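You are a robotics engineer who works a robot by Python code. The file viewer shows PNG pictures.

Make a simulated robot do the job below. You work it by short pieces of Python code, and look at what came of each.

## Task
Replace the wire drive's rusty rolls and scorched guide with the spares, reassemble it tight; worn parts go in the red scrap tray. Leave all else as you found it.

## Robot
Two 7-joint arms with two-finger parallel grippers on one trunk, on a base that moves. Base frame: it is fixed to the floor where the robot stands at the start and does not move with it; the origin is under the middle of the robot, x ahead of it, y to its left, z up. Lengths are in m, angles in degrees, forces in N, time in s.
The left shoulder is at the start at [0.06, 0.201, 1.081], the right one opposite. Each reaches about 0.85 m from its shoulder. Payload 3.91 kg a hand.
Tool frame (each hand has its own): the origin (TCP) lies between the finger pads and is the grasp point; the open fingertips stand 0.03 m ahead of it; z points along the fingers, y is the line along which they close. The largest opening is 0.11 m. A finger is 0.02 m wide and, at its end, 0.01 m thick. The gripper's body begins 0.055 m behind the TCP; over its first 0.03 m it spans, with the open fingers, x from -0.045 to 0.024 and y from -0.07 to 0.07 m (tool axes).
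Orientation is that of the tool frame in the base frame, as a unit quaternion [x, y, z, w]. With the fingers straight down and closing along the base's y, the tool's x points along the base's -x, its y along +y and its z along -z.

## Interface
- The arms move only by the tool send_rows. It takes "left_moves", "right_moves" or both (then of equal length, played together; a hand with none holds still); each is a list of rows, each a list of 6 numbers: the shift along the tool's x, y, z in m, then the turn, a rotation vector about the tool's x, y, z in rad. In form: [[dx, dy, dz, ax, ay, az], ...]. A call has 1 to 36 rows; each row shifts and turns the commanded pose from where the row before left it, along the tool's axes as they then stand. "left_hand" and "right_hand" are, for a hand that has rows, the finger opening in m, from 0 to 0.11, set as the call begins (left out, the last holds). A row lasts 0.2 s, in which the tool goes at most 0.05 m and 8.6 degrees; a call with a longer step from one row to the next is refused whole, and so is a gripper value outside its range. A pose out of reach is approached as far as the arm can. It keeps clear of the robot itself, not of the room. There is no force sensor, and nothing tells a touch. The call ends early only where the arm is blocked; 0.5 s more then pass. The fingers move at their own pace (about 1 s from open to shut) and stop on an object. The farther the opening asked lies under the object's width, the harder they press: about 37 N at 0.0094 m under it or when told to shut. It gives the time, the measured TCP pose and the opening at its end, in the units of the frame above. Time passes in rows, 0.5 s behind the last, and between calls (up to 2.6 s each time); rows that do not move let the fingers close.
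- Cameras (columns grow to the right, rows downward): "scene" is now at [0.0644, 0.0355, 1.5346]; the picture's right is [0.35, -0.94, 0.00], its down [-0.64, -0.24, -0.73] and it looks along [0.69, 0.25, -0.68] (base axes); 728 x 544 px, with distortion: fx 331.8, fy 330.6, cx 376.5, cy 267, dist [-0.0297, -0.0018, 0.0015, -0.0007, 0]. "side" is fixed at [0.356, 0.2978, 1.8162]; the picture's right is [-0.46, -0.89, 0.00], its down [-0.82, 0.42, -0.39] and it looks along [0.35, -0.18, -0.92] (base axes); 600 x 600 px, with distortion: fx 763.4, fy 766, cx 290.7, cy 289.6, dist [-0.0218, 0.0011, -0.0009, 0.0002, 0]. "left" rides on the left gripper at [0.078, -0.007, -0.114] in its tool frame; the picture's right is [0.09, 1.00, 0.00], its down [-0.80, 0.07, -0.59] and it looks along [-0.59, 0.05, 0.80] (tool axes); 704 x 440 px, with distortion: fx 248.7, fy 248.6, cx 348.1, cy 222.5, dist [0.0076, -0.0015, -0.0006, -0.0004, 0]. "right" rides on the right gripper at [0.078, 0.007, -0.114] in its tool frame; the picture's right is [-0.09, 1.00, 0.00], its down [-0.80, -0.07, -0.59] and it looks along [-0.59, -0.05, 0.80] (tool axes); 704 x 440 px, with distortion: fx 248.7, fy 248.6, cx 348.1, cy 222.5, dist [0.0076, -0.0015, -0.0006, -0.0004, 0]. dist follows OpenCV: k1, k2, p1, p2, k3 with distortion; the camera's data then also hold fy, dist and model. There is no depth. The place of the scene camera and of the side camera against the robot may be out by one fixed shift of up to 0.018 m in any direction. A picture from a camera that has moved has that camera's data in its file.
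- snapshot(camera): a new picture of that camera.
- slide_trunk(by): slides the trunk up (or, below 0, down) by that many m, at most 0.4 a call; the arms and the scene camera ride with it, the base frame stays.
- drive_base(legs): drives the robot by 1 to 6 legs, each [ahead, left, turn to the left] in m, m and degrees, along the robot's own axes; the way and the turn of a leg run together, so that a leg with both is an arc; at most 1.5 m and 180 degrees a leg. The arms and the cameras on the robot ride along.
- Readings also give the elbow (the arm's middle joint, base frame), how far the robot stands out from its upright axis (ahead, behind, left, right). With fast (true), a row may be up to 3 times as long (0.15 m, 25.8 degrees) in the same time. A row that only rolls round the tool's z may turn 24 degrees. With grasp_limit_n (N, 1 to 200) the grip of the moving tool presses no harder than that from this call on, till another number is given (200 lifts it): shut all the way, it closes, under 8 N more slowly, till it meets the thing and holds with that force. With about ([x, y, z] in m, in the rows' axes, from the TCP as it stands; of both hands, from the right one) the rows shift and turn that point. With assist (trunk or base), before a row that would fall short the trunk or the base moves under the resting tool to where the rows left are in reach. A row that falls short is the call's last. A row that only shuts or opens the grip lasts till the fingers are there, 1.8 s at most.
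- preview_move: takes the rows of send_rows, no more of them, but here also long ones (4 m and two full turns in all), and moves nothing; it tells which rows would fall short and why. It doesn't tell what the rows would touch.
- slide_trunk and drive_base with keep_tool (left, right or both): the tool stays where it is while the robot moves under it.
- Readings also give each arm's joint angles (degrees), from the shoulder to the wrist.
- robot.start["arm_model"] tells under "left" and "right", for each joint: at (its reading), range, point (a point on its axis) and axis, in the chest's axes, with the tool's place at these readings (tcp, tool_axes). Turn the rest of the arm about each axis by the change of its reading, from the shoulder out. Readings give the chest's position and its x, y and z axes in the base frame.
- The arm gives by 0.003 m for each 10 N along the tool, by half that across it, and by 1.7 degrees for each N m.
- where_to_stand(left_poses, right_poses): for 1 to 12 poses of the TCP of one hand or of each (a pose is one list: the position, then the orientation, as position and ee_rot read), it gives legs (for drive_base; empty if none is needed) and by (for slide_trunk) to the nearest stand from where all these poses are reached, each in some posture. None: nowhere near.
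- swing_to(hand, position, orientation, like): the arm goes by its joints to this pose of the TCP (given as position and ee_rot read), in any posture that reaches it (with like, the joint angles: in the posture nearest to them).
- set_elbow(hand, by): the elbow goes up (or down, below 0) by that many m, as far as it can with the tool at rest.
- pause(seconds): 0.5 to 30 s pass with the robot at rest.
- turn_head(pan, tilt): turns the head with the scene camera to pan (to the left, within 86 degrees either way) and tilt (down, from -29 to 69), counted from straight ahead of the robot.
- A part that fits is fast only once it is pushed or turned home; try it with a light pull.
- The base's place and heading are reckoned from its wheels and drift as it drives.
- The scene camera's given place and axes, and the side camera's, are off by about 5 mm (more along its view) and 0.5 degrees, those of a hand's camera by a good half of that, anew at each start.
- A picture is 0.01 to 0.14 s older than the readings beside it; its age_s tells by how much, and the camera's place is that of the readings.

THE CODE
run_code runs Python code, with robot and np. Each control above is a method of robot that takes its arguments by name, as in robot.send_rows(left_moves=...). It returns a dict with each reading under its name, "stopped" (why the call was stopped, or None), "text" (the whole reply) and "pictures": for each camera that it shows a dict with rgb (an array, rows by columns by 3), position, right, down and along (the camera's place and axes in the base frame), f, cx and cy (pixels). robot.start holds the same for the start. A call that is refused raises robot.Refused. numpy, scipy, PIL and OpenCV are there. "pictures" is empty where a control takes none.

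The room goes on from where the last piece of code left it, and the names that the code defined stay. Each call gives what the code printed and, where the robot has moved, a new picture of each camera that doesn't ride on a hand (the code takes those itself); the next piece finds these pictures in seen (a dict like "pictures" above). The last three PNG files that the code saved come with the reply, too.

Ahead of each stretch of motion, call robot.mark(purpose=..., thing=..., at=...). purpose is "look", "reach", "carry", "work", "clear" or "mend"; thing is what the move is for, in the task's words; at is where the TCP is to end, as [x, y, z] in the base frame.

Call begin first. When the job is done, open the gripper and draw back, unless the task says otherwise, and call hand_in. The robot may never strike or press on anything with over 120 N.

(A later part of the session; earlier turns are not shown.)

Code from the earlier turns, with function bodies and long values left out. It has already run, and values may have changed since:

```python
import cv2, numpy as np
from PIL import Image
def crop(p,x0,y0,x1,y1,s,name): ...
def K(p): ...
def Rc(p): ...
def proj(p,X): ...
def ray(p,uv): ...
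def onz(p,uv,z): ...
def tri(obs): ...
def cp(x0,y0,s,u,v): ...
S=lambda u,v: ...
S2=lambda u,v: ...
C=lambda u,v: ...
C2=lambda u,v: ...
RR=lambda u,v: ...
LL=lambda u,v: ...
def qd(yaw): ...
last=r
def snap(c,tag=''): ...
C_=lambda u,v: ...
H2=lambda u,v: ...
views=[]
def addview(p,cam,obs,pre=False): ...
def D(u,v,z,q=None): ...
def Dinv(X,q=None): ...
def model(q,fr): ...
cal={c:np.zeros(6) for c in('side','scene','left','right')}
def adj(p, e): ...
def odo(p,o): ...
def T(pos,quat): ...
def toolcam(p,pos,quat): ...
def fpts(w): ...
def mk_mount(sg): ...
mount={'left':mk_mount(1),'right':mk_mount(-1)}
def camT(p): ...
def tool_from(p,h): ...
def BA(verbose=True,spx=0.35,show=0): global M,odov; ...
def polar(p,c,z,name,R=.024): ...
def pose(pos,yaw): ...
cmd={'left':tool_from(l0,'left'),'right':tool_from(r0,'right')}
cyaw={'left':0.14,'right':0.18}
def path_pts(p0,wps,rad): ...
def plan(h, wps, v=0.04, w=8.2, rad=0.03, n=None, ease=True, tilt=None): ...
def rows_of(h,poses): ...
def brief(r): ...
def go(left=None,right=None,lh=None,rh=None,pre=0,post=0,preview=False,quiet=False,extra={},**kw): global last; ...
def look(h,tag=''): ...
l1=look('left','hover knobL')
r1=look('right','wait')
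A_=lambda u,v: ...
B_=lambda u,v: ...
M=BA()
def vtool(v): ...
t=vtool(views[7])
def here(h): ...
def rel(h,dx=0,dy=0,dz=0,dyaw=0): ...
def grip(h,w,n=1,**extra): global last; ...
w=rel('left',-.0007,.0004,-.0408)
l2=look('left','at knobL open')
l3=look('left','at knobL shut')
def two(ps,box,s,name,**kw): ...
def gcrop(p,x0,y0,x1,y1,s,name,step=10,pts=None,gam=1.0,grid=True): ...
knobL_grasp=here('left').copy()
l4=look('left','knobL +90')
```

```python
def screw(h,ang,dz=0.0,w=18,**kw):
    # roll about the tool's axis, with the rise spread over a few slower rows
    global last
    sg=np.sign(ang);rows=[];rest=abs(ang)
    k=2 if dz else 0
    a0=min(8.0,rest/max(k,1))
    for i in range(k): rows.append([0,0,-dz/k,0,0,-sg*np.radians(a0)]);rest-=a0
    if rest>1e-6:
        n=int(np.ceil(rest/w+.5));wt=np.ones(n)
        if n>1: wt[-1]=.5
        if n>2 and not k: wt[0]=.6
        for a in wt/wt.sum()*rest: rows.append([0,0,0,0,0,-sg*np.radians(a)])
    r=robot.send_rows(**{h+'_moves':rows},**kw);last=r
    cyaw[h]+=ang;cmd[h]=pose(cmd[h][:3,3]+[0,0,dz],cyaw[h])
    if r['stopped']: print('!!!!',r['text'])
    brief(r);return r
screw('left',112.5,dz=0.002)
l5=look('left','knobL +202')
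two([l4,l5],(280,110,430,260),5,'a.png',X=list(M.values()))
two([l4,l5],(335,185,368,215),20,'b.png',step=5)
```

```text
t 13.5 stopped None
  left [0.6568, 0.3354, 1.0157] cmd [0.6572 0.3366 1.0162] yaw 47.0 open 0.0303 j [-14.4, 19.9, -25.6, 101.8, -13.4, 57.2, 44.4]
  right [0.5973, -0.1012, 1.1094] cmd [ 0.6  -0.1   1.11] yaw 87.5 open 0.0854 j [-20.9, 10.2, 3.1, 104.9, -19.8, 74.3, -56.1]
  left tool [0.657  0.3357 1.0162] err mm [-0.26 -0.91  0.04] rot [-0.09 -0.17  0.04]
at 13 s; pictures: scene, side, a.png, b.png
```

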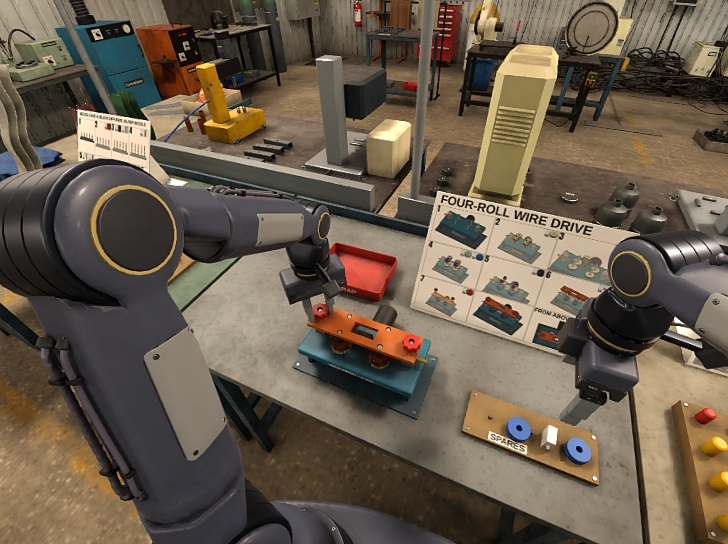

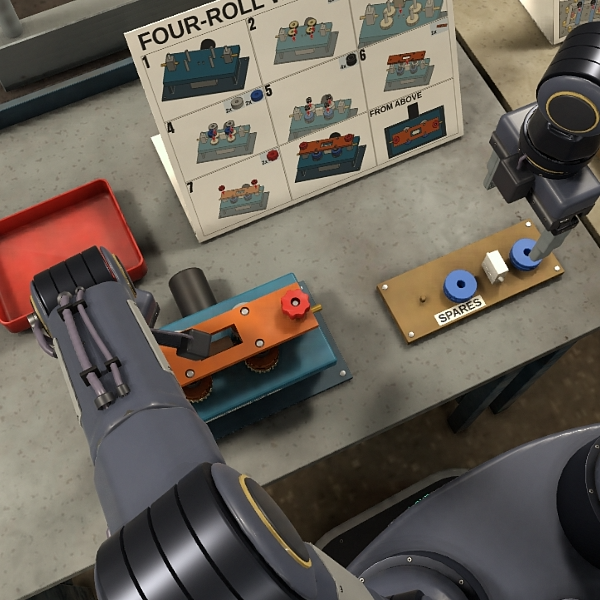

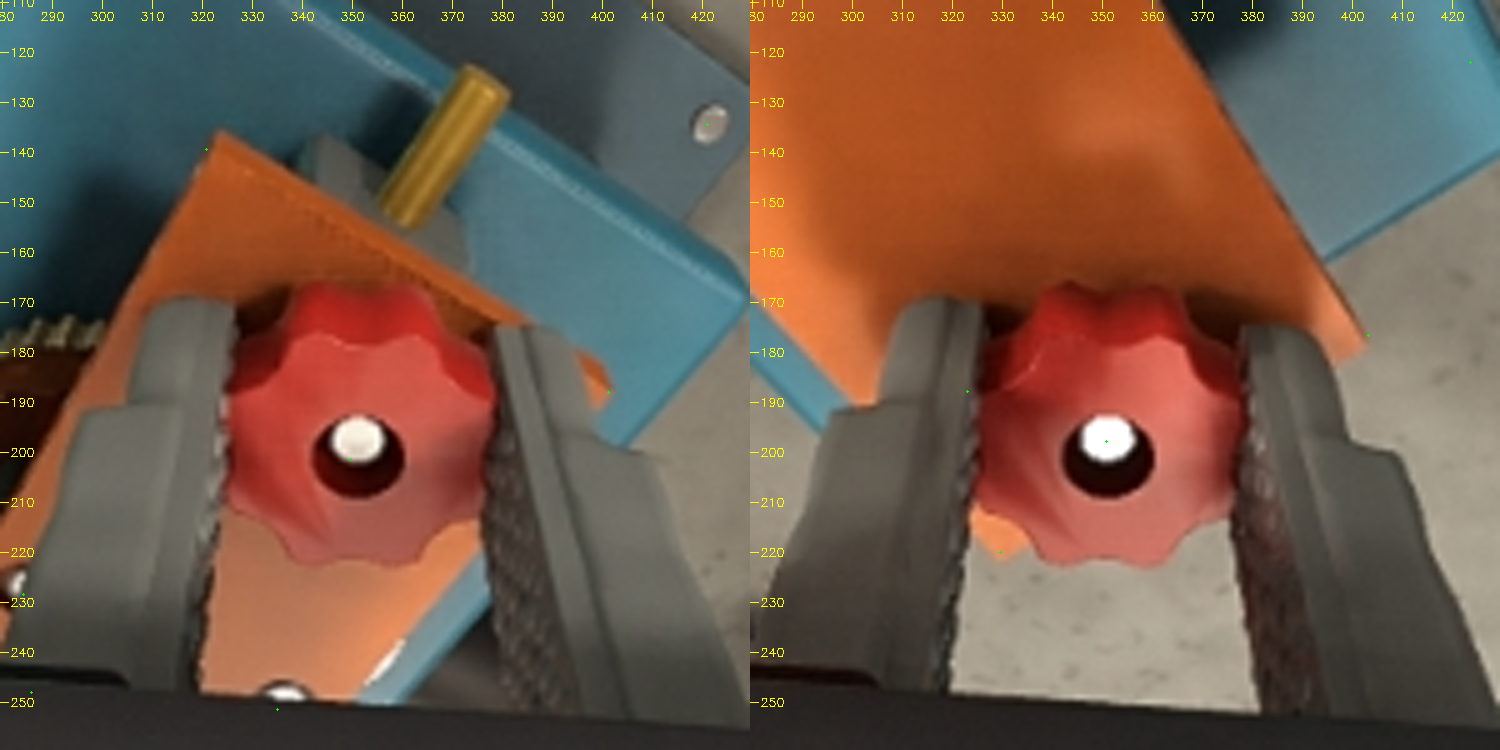

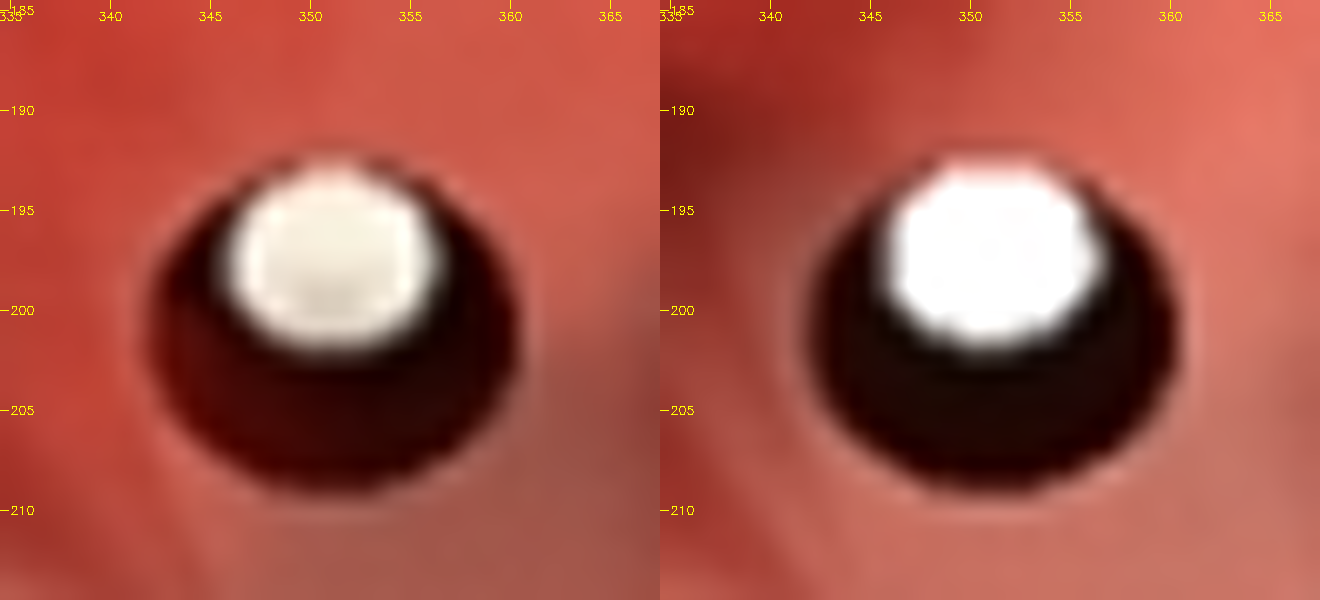

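```python
screw('left',112.5,dz=0.0007)
l6=look('left','knobL +315')
two([l5,l6],(280,110,430,260),5,'a.png',X=list(M.values()))
two([l5,l6],(335,185,368,215),20,'b.png',step=5)
```

```text
t 15.5 stopped None
  left [0.6557, 0.3359, 1.0155] cmd [0.6572 0.3366 1.0169] yaw 159.5 open 0.0303 j [-33.7, 25.8, -51.8, 101.9, 0.6, 56.2, 144.8]
  right [0.5974, -0.1012, 1.1093] cmd [ 0.6  -0.1   1.11] yaw 87.5 open 0.0854 j [-21.0, 10.2, 3.1, 105.0, -19.8, 74.4, -56.1]
  left tool [0.6587 0.3335 1.0169] err mm [ 1.47 -3.07  0.02] rot [ 0.05 -0.07  0.05]
at 15 s; pictures: scene, side, a.png, b.png
```

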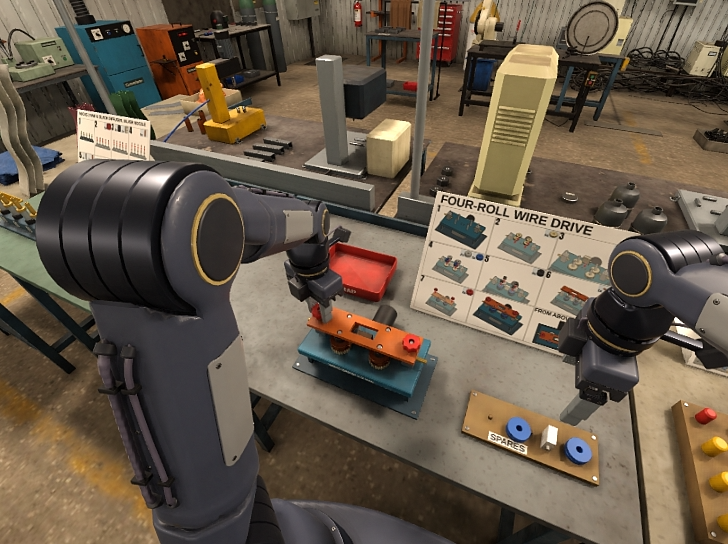

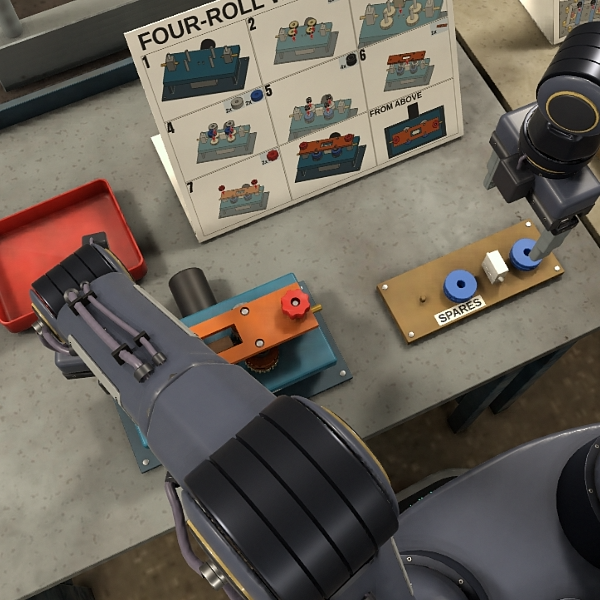

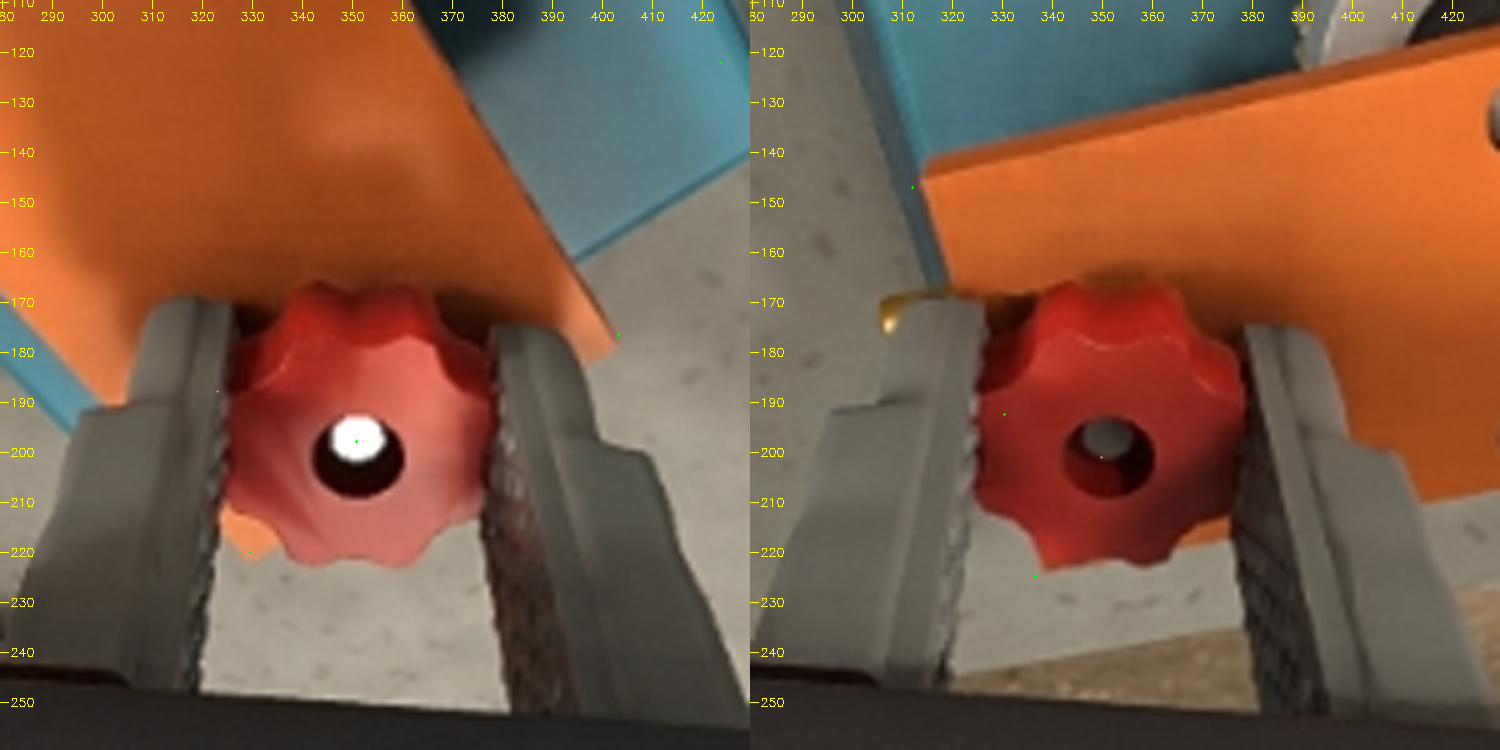

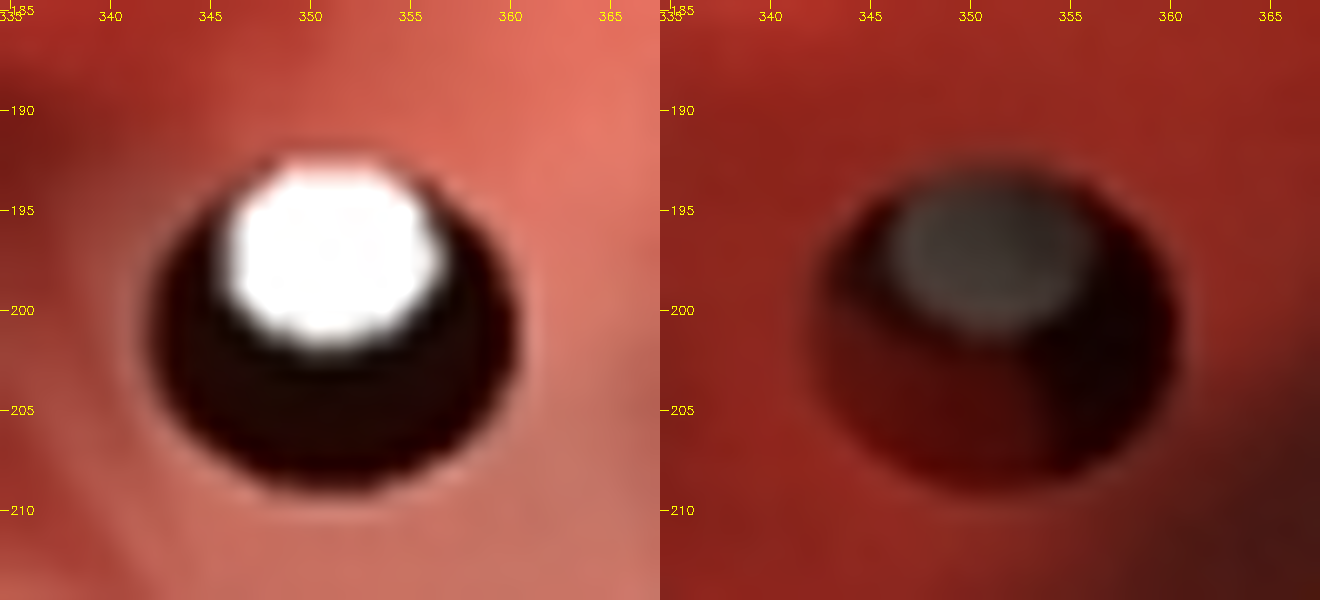

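```python
def screw(h,ang,dz=0.0,w=20,hand=None,quiet=False,**kw):
    global last
    sg=np.sign(ang);rows=[];rest=abs(ang)
    if hand is not None: rows.append([0]*6);kw[h+'_hand']=hand
    k=1 if dz else 0
    a0=min(8.0,rest)
    for i in range(k): rows.append([0,0,-dz/k,0,0,-sg*np.radians(a0)]);rest-=a0
    if rest>1e-6:
        n=int(np.ceil(rest/w+(.5 if k else .9)));wt=np.ones(n)
        if n>1: wt[-1]=.5
        if n>2 and not k: wt[0]=.6
        for a in wt/wt.sum()*rest: rows.append([0,0,0,0,0,-sg*np.radians(a)])
    r=robot.send_rows(**{h+'_moves':rows},**kw);last=r
    cyaw[h]+=ang;cmd[h]=pose(cmd[h][:3,3]+[0,0,dz],cyaw[h])
    if r['stopped']: print('!!!!',r['text'])
    if not quiet: print('t',r['time_s'],h,r[h+'_position'],'cmd',cmd[h][:3,3],'yaw',cyaw[h],'open',r[h+'_opening'],'j7',r[h+'_joint angles'][6])
    return r
screw('left',-315,dz=-0.0018,hand=0.048,w=22)
l7=look('left','knobL rewound')
screw('left',157.5,dz=0.0025,hand=0.0)
l8=look('left','knobL +472')
two([l7,l8],(280,110,430,260),5,'a.png',X=list(M.values()))
two([l7,l8],(335,185,368,215),20,'b.png',step=5)
```

```text
t 20.0 left [0.6561, 0.335, 1.0153] cmd [0.6572 0.3366 1.0151] yaw -155.5 open 0.0478 j7 -147.6
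  left tool [0.6577 0.3353 1.0156] err mm [ 0.44 -1.26  0.49] rot [-0.13 -0.25 -0.05]
t 22.8 left [0.6583, 0.3359, 1.0166] cmd [0.6572 0.3366 1.0176] yaw 2.0 open 0.0307 j7 3.2
  left tool [0.6569 0.3356 1.0169] err mm [-0.3  -0.93 -0.68] rot [0.28 0.02 0.2 ]
at 23 s; pictures: scene, side, a.png, b.png
```

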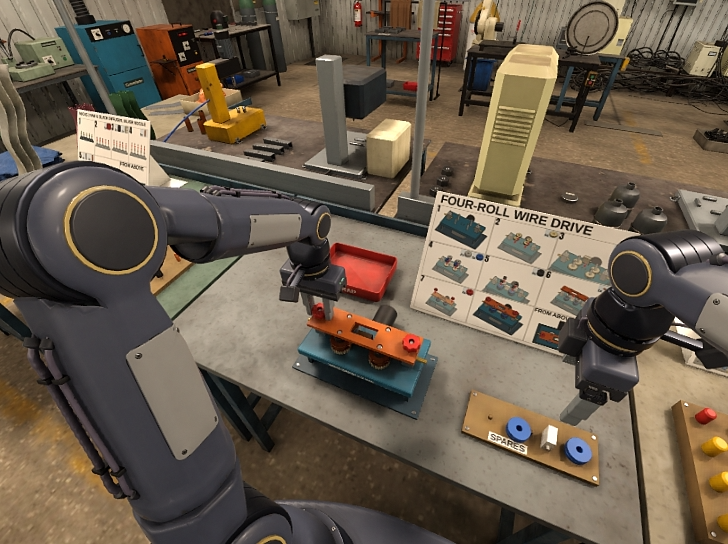

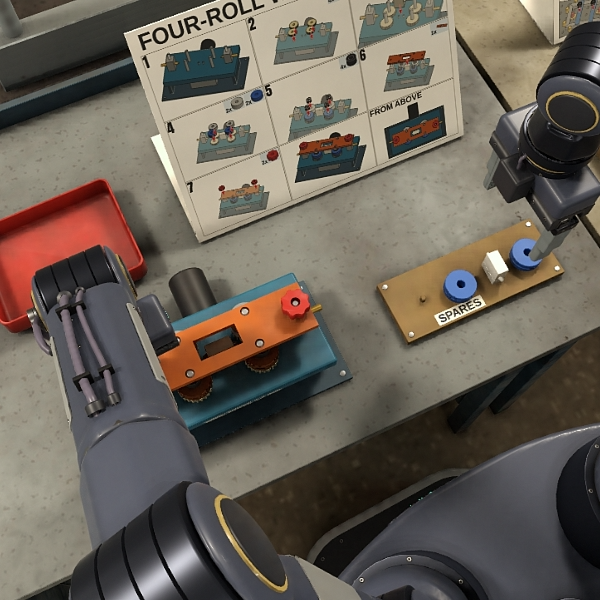

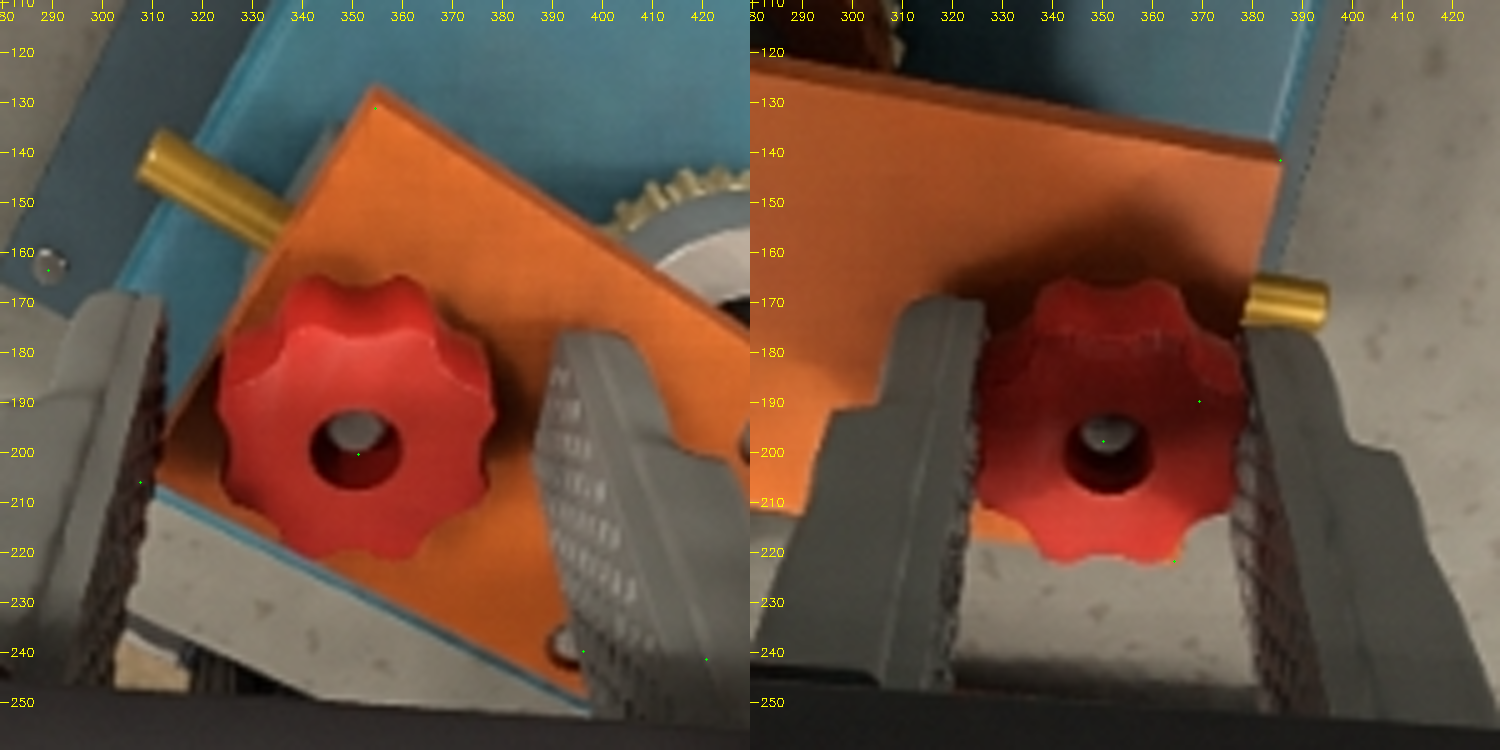

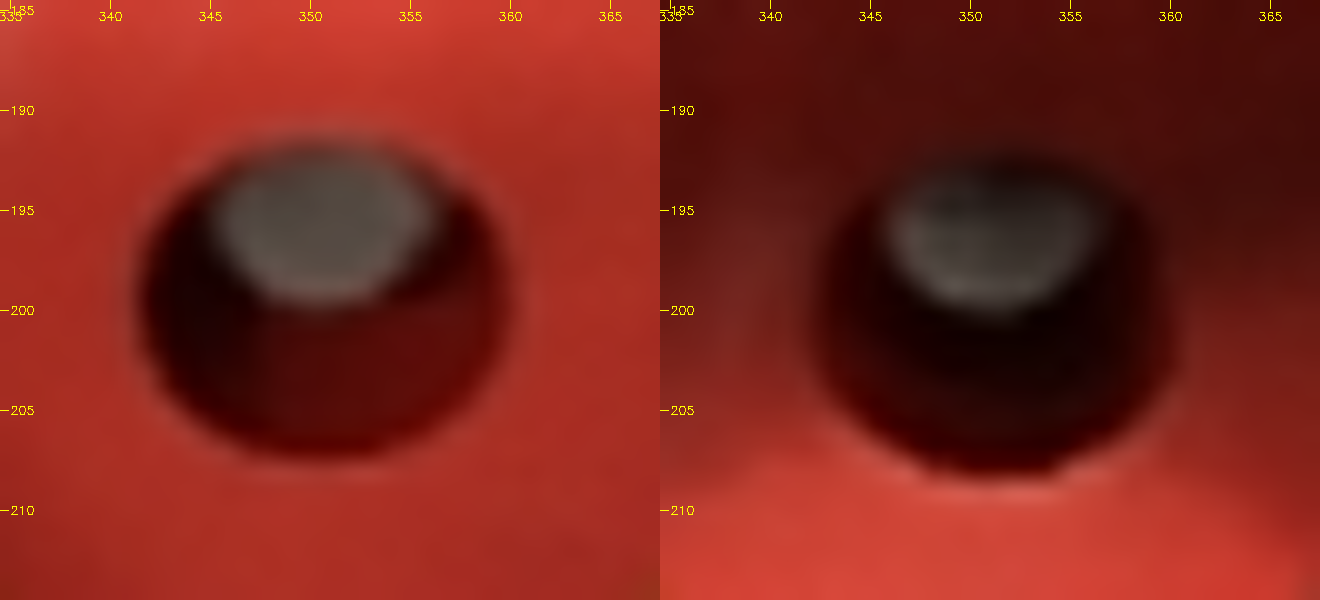

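```python
screw('left',157.5,dz=0.001)
l9=look('left','knobL +630')
two([l8,l9],(280,110,430,260),5,'a.png',X=list(M.values()))
two([l8,l9],(335,185,368,215),20,'b.png',step=5,gam=.6)
```

```text
t 24.9 left [0.6568, 0.3363, 1.0165] cmd [0.6572 0.3366 1.0186] yaw 159.5 open 0.0307 j7 146.4
  left tool [0.6577 0.3342 1.0169] err mm [ 0.52 -2.31 -1.72] rot [-0.11 -0.06 -0.16]
at 25 s; pictures: scene, side, a.png, b.png
```

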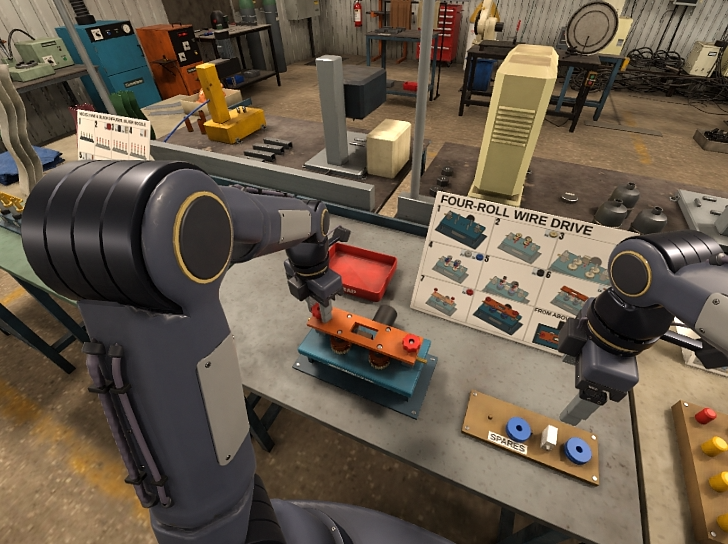

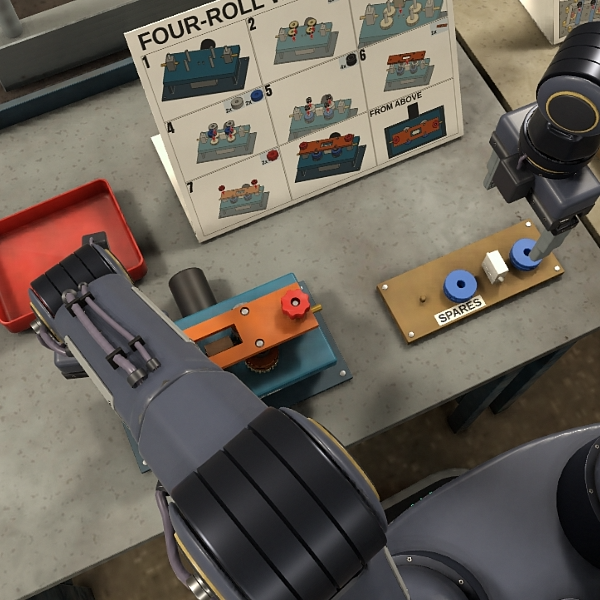

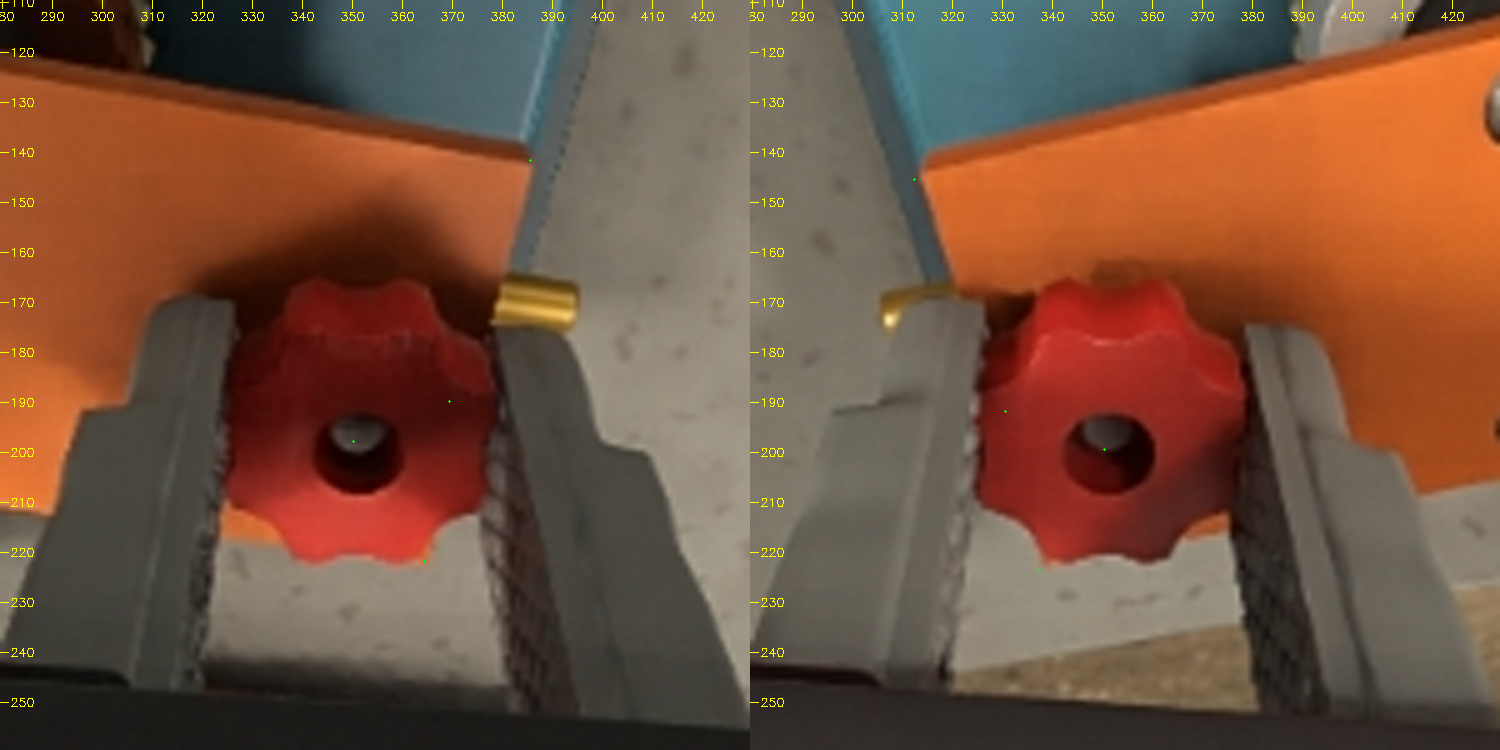

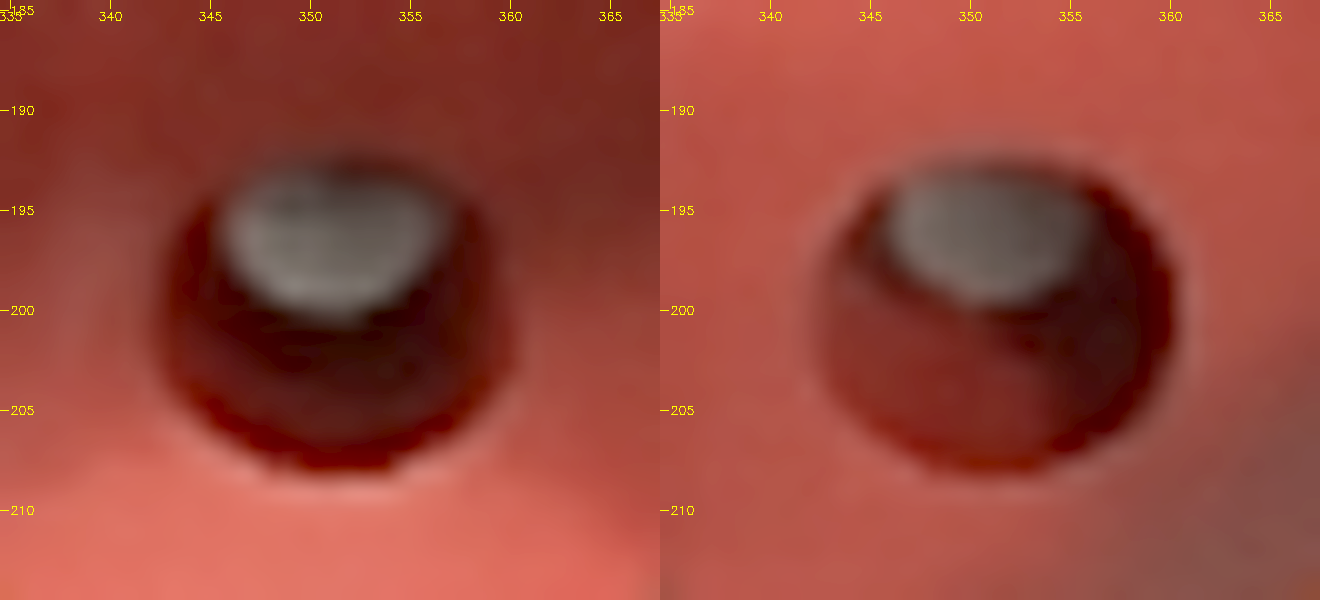

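```python
screw('left',-315,dz=-0.0024,hand=0.048,w=22)
screw('left',157.5,dz=0.003,hand=0.0)
l10=look('left','knobL +787')
two([l9,l10],(280,110,430,260),5,'a.png',X=list(M.values()))
two([l9,l10],(335,185,368,215),20,'b.png',step=5,gam=.6)
```

```text
t 29.1 left [0.6568, 0.3361, 1.0169] cmd [0.6572 0.3366 1.0162] yaw -155.5 open 0.048 j7 -147.0
t 32.0 left [0.6579, 0.3354, 1.0179] cmd [0.6572 0.3366 1.0192] yaw 2.0 open 0.0308 j7 2.5
  left tool [0.6576 0.3354 1.0184] err mm [ 0.34 -1.18 -0.83] rot [0.08 0.11 0.17]
at 32 s; pictures: scene, side, a.png, b.png
```

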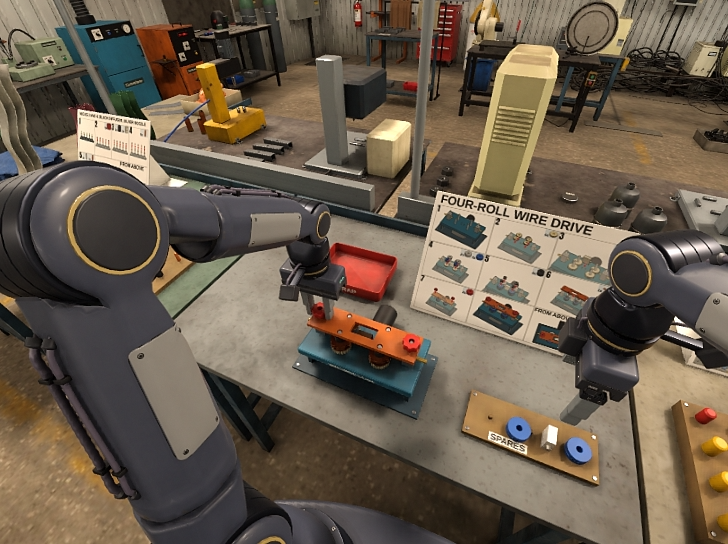

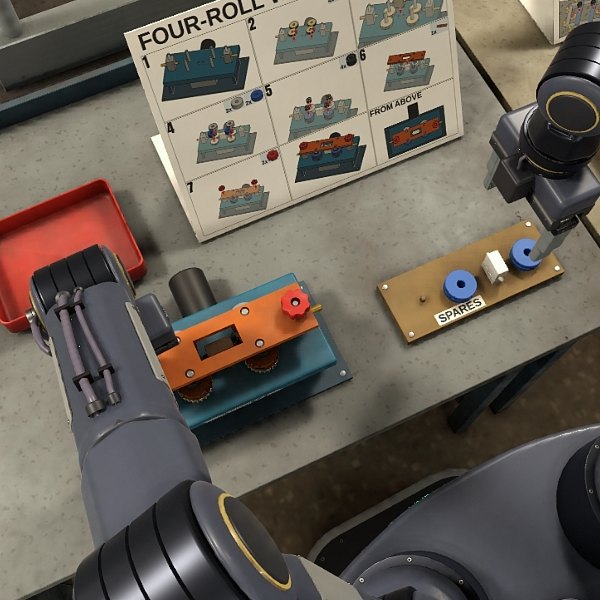

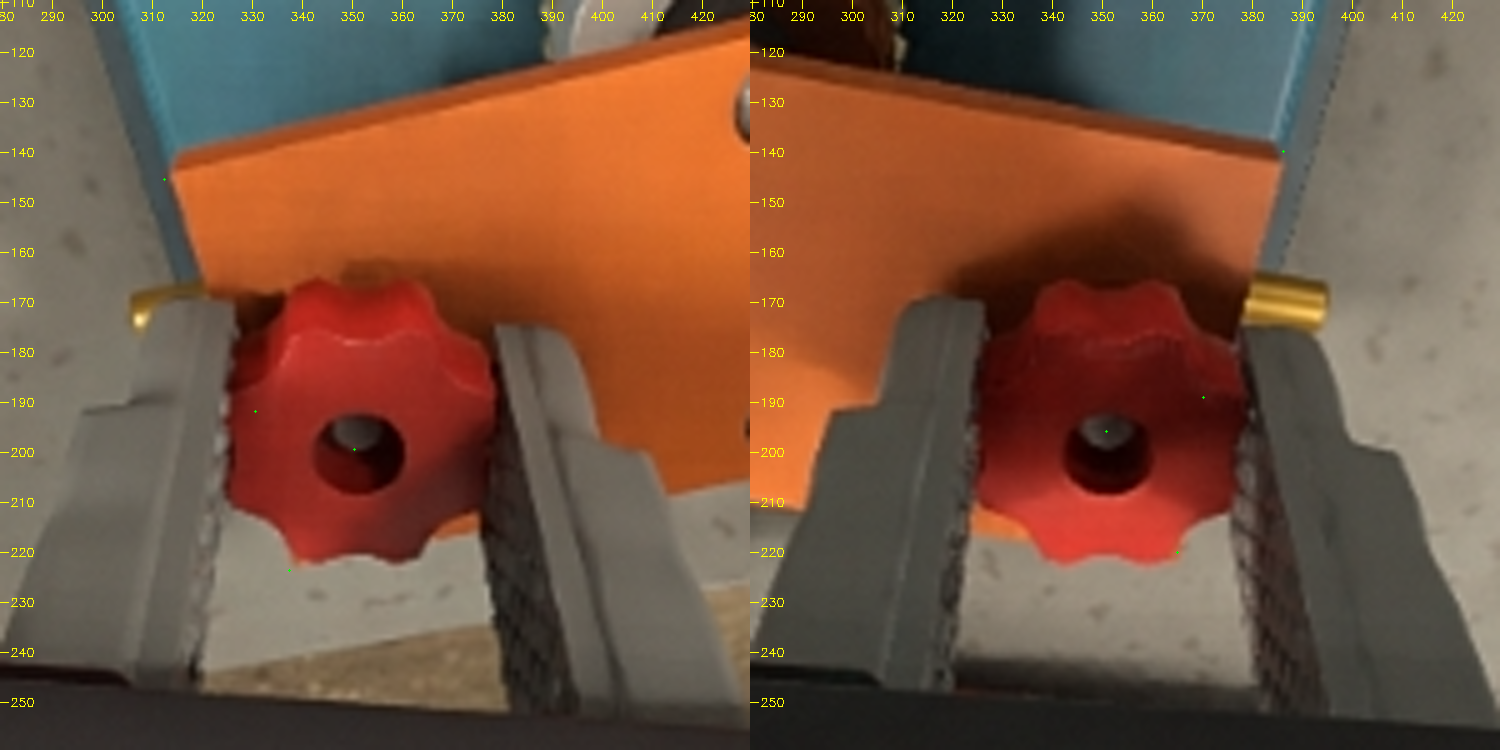

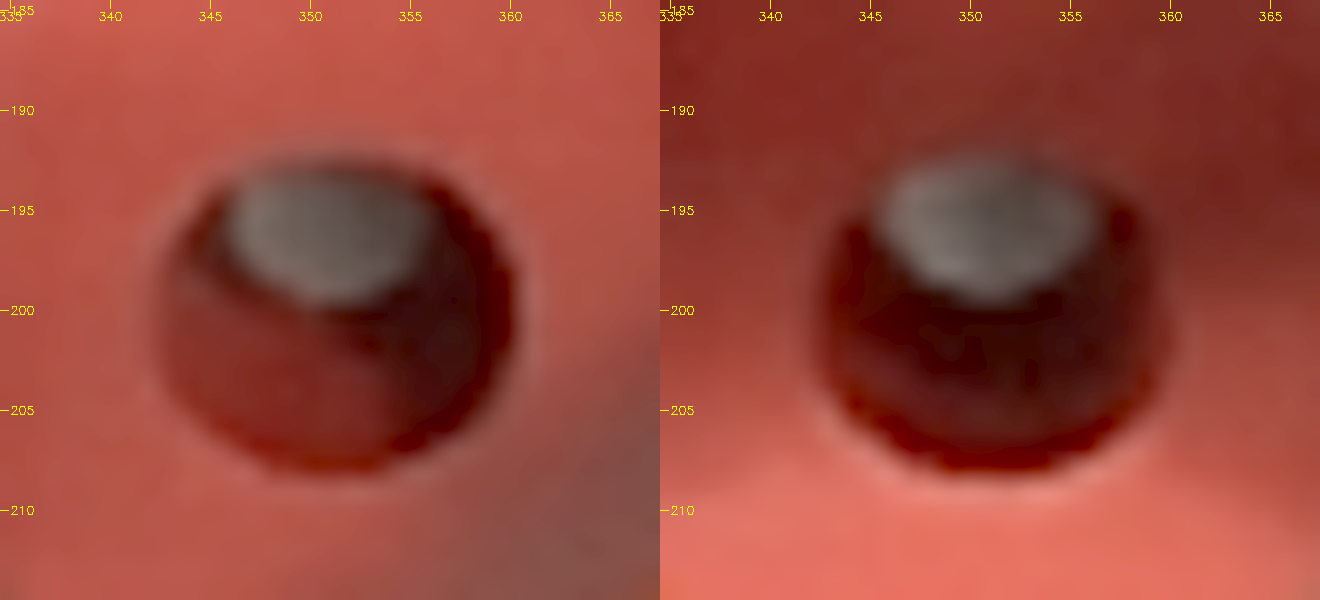

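```python
screw('left',157.5,dz=0.001)
l11=look('left','knobL +945')
two([l9,l11],(280,110,430,260),5,'a.png',X=list(M.values()))
two([l10,l11],(335,185,368,215),20,'b.png',step=5,gam=.6)
```

```text
t 34.1 left [0.6568, 0.3372, 1.017] cmd [0.6572 0.3366 1.0202] yaw 159.5 open 0.0308 j7 147.4
  left tool [0.6584 0.3354 1.0178] err mm [ 1.13 -1.15 -2.42] rot [-0.03  0.07  0.22]
at 34 s; pictures: scene, side, a.png, b.png
```

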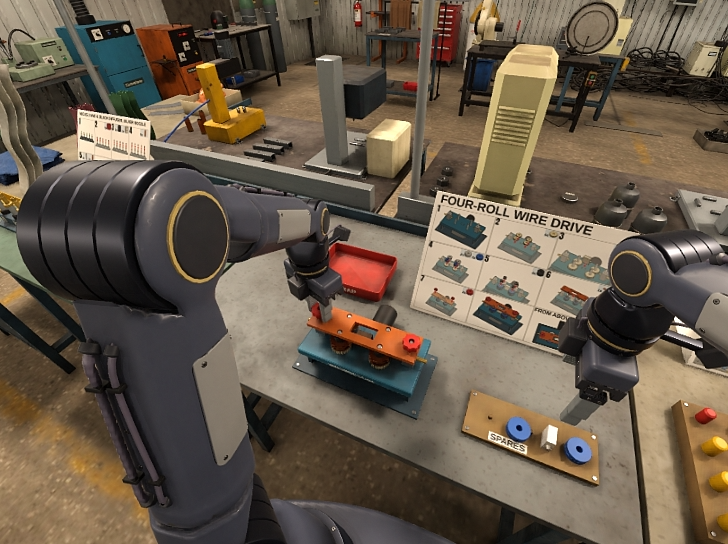

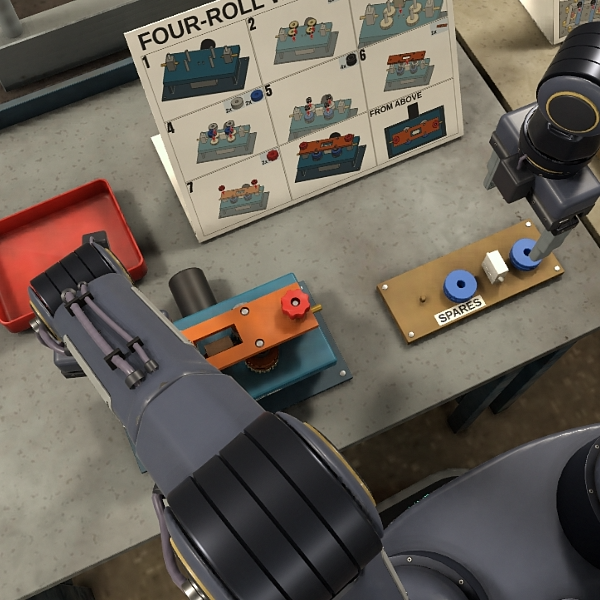

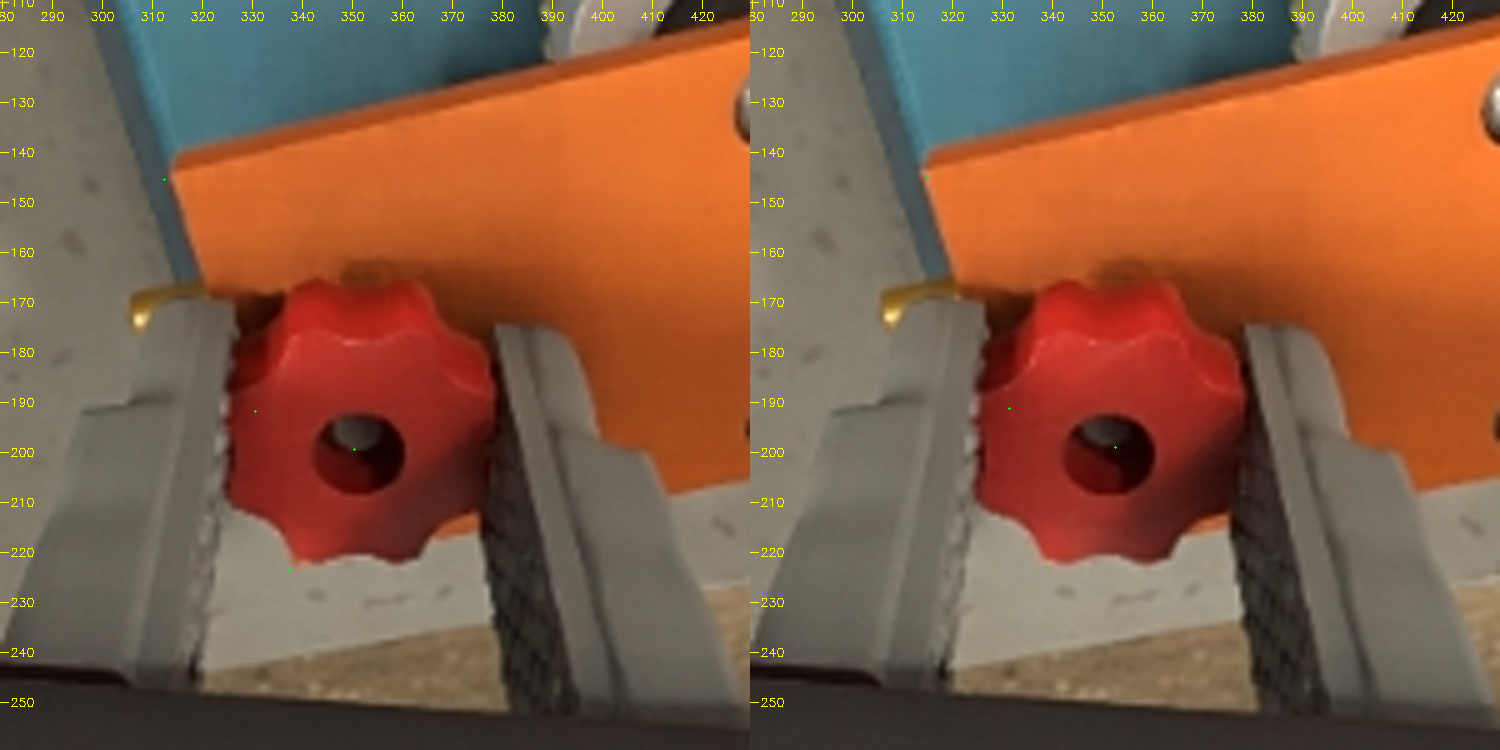

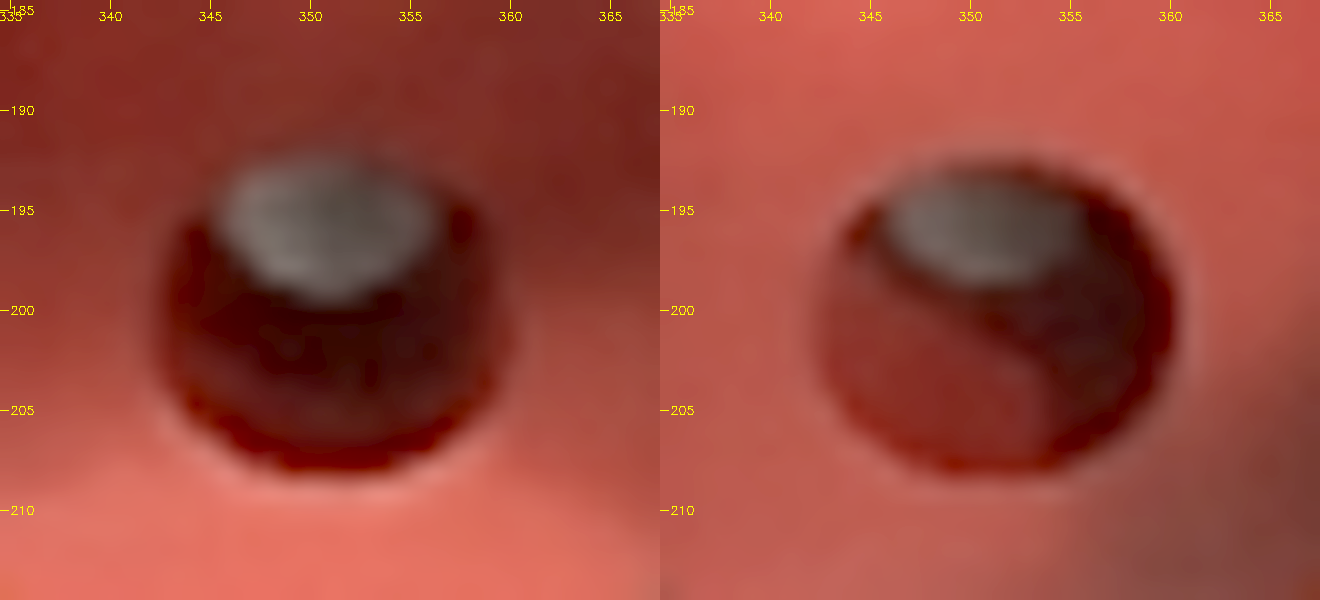

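```python
PITCH=0.00125
def shift(a,b,box):
    x0,y0,x1,y1=box
    g=lambda p:cv2.GaussianBlur(cv2.cvtColor(p['rgb'],cv2.COLOR_RGB2GRAY).astype(np.float32),(0,0),.8)
    A=g(a)[y0:y1,x0:x1];B=g(b);W=np.array([[1,0,x0],[0,1,y0]],np.float32)
    cc,W=cv2.findTransformECC(A,B,W,cv2.MOTION_TRANSLATION,(3,100,1e-6),None,1)
    return np.array([W[0,2]-x0,W[1,2]-y0]),cc
box=(300,125,350,160)
print([shift(a,b,box) for a,b in((l6,l9),(l9,l11))])
turned=945;prev=l11;hist=[l11]
for i in range(2):
    zk=knobL_grasp[2]+turned/360*PITCH
    screw('left',-315,dz=zk-cmd['left'][2,3],hand=0.048,w=22)
    r=screw('left',315,dz=0.004,hand=0.0,w=22);turned+=315
    p=look('left','knobL +%d'%turned);hist.append(p)
    s,cc=shift(prev,p,box);prev=p
    print(turned,'shift',s,cc,'lag mm',(cmd['left'][2,3]-r['left_position'][2])*1000)
    if s[1]<-1.6 or cmd['left'][2,3]-(r['left_position'][2]+p['tool'][2,3])/2<0.001: break
two(hist[-2:],(280,110,430,260),5,'a.png',X=list(M.values()))
two(hist[-2:],(335,185,368,215),20,'b.png',step=5,gam=.6)
```

```text
[(array([-0.1787, -1.2336], dtype=float32), 0.9953261190657263), (array([ 0.2508, -0.338 ], dtype=float32), 0.9972278163992275)]
t 38.6 left [0.6587, 0.3362, 1.0173] cmd [0.6572 0.3366 1.0175] yaw -155.5 open 0.0473 j7 -146.9
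t 43.0 left [0.6566, 0.336, 1.0191] cmd [0.6572 0.3366 1.0215] yaw 159.5 open 0.0304 j7 148.2
  left tool [0.6583 0.3344 1.0184] err mm [ 1.11 -2.13 -3.08] rot [ 0.03 -0.01  0.14]
1260 shift [ 0.153  -0.7296] 0.9971987856924728 lag mm 2.3812500000000014
t 47.0 left [0.6568, 0.3356, 1.0195] cmd [0.6572 0.3366 1.0186] yaw -155.5 open 0.0475 j7 -146.6
t 51.3 left [0.658, 0.3356, 1.022] cmd [0.6572 0.3366 1.0226] yaw 159.5 open 0.0305 j7 149.5
  left tool [0.6586 0.3341 1.0235] err mm [ 1.36 -2.46  0.97] rot [0.12 0.   0.21]
1575 shift [ 0.131 -1.258] 0.9955044359798252 lag mm 0.5749999999999922
at 51 s; pictures: scene, side, a.png, b.png
```

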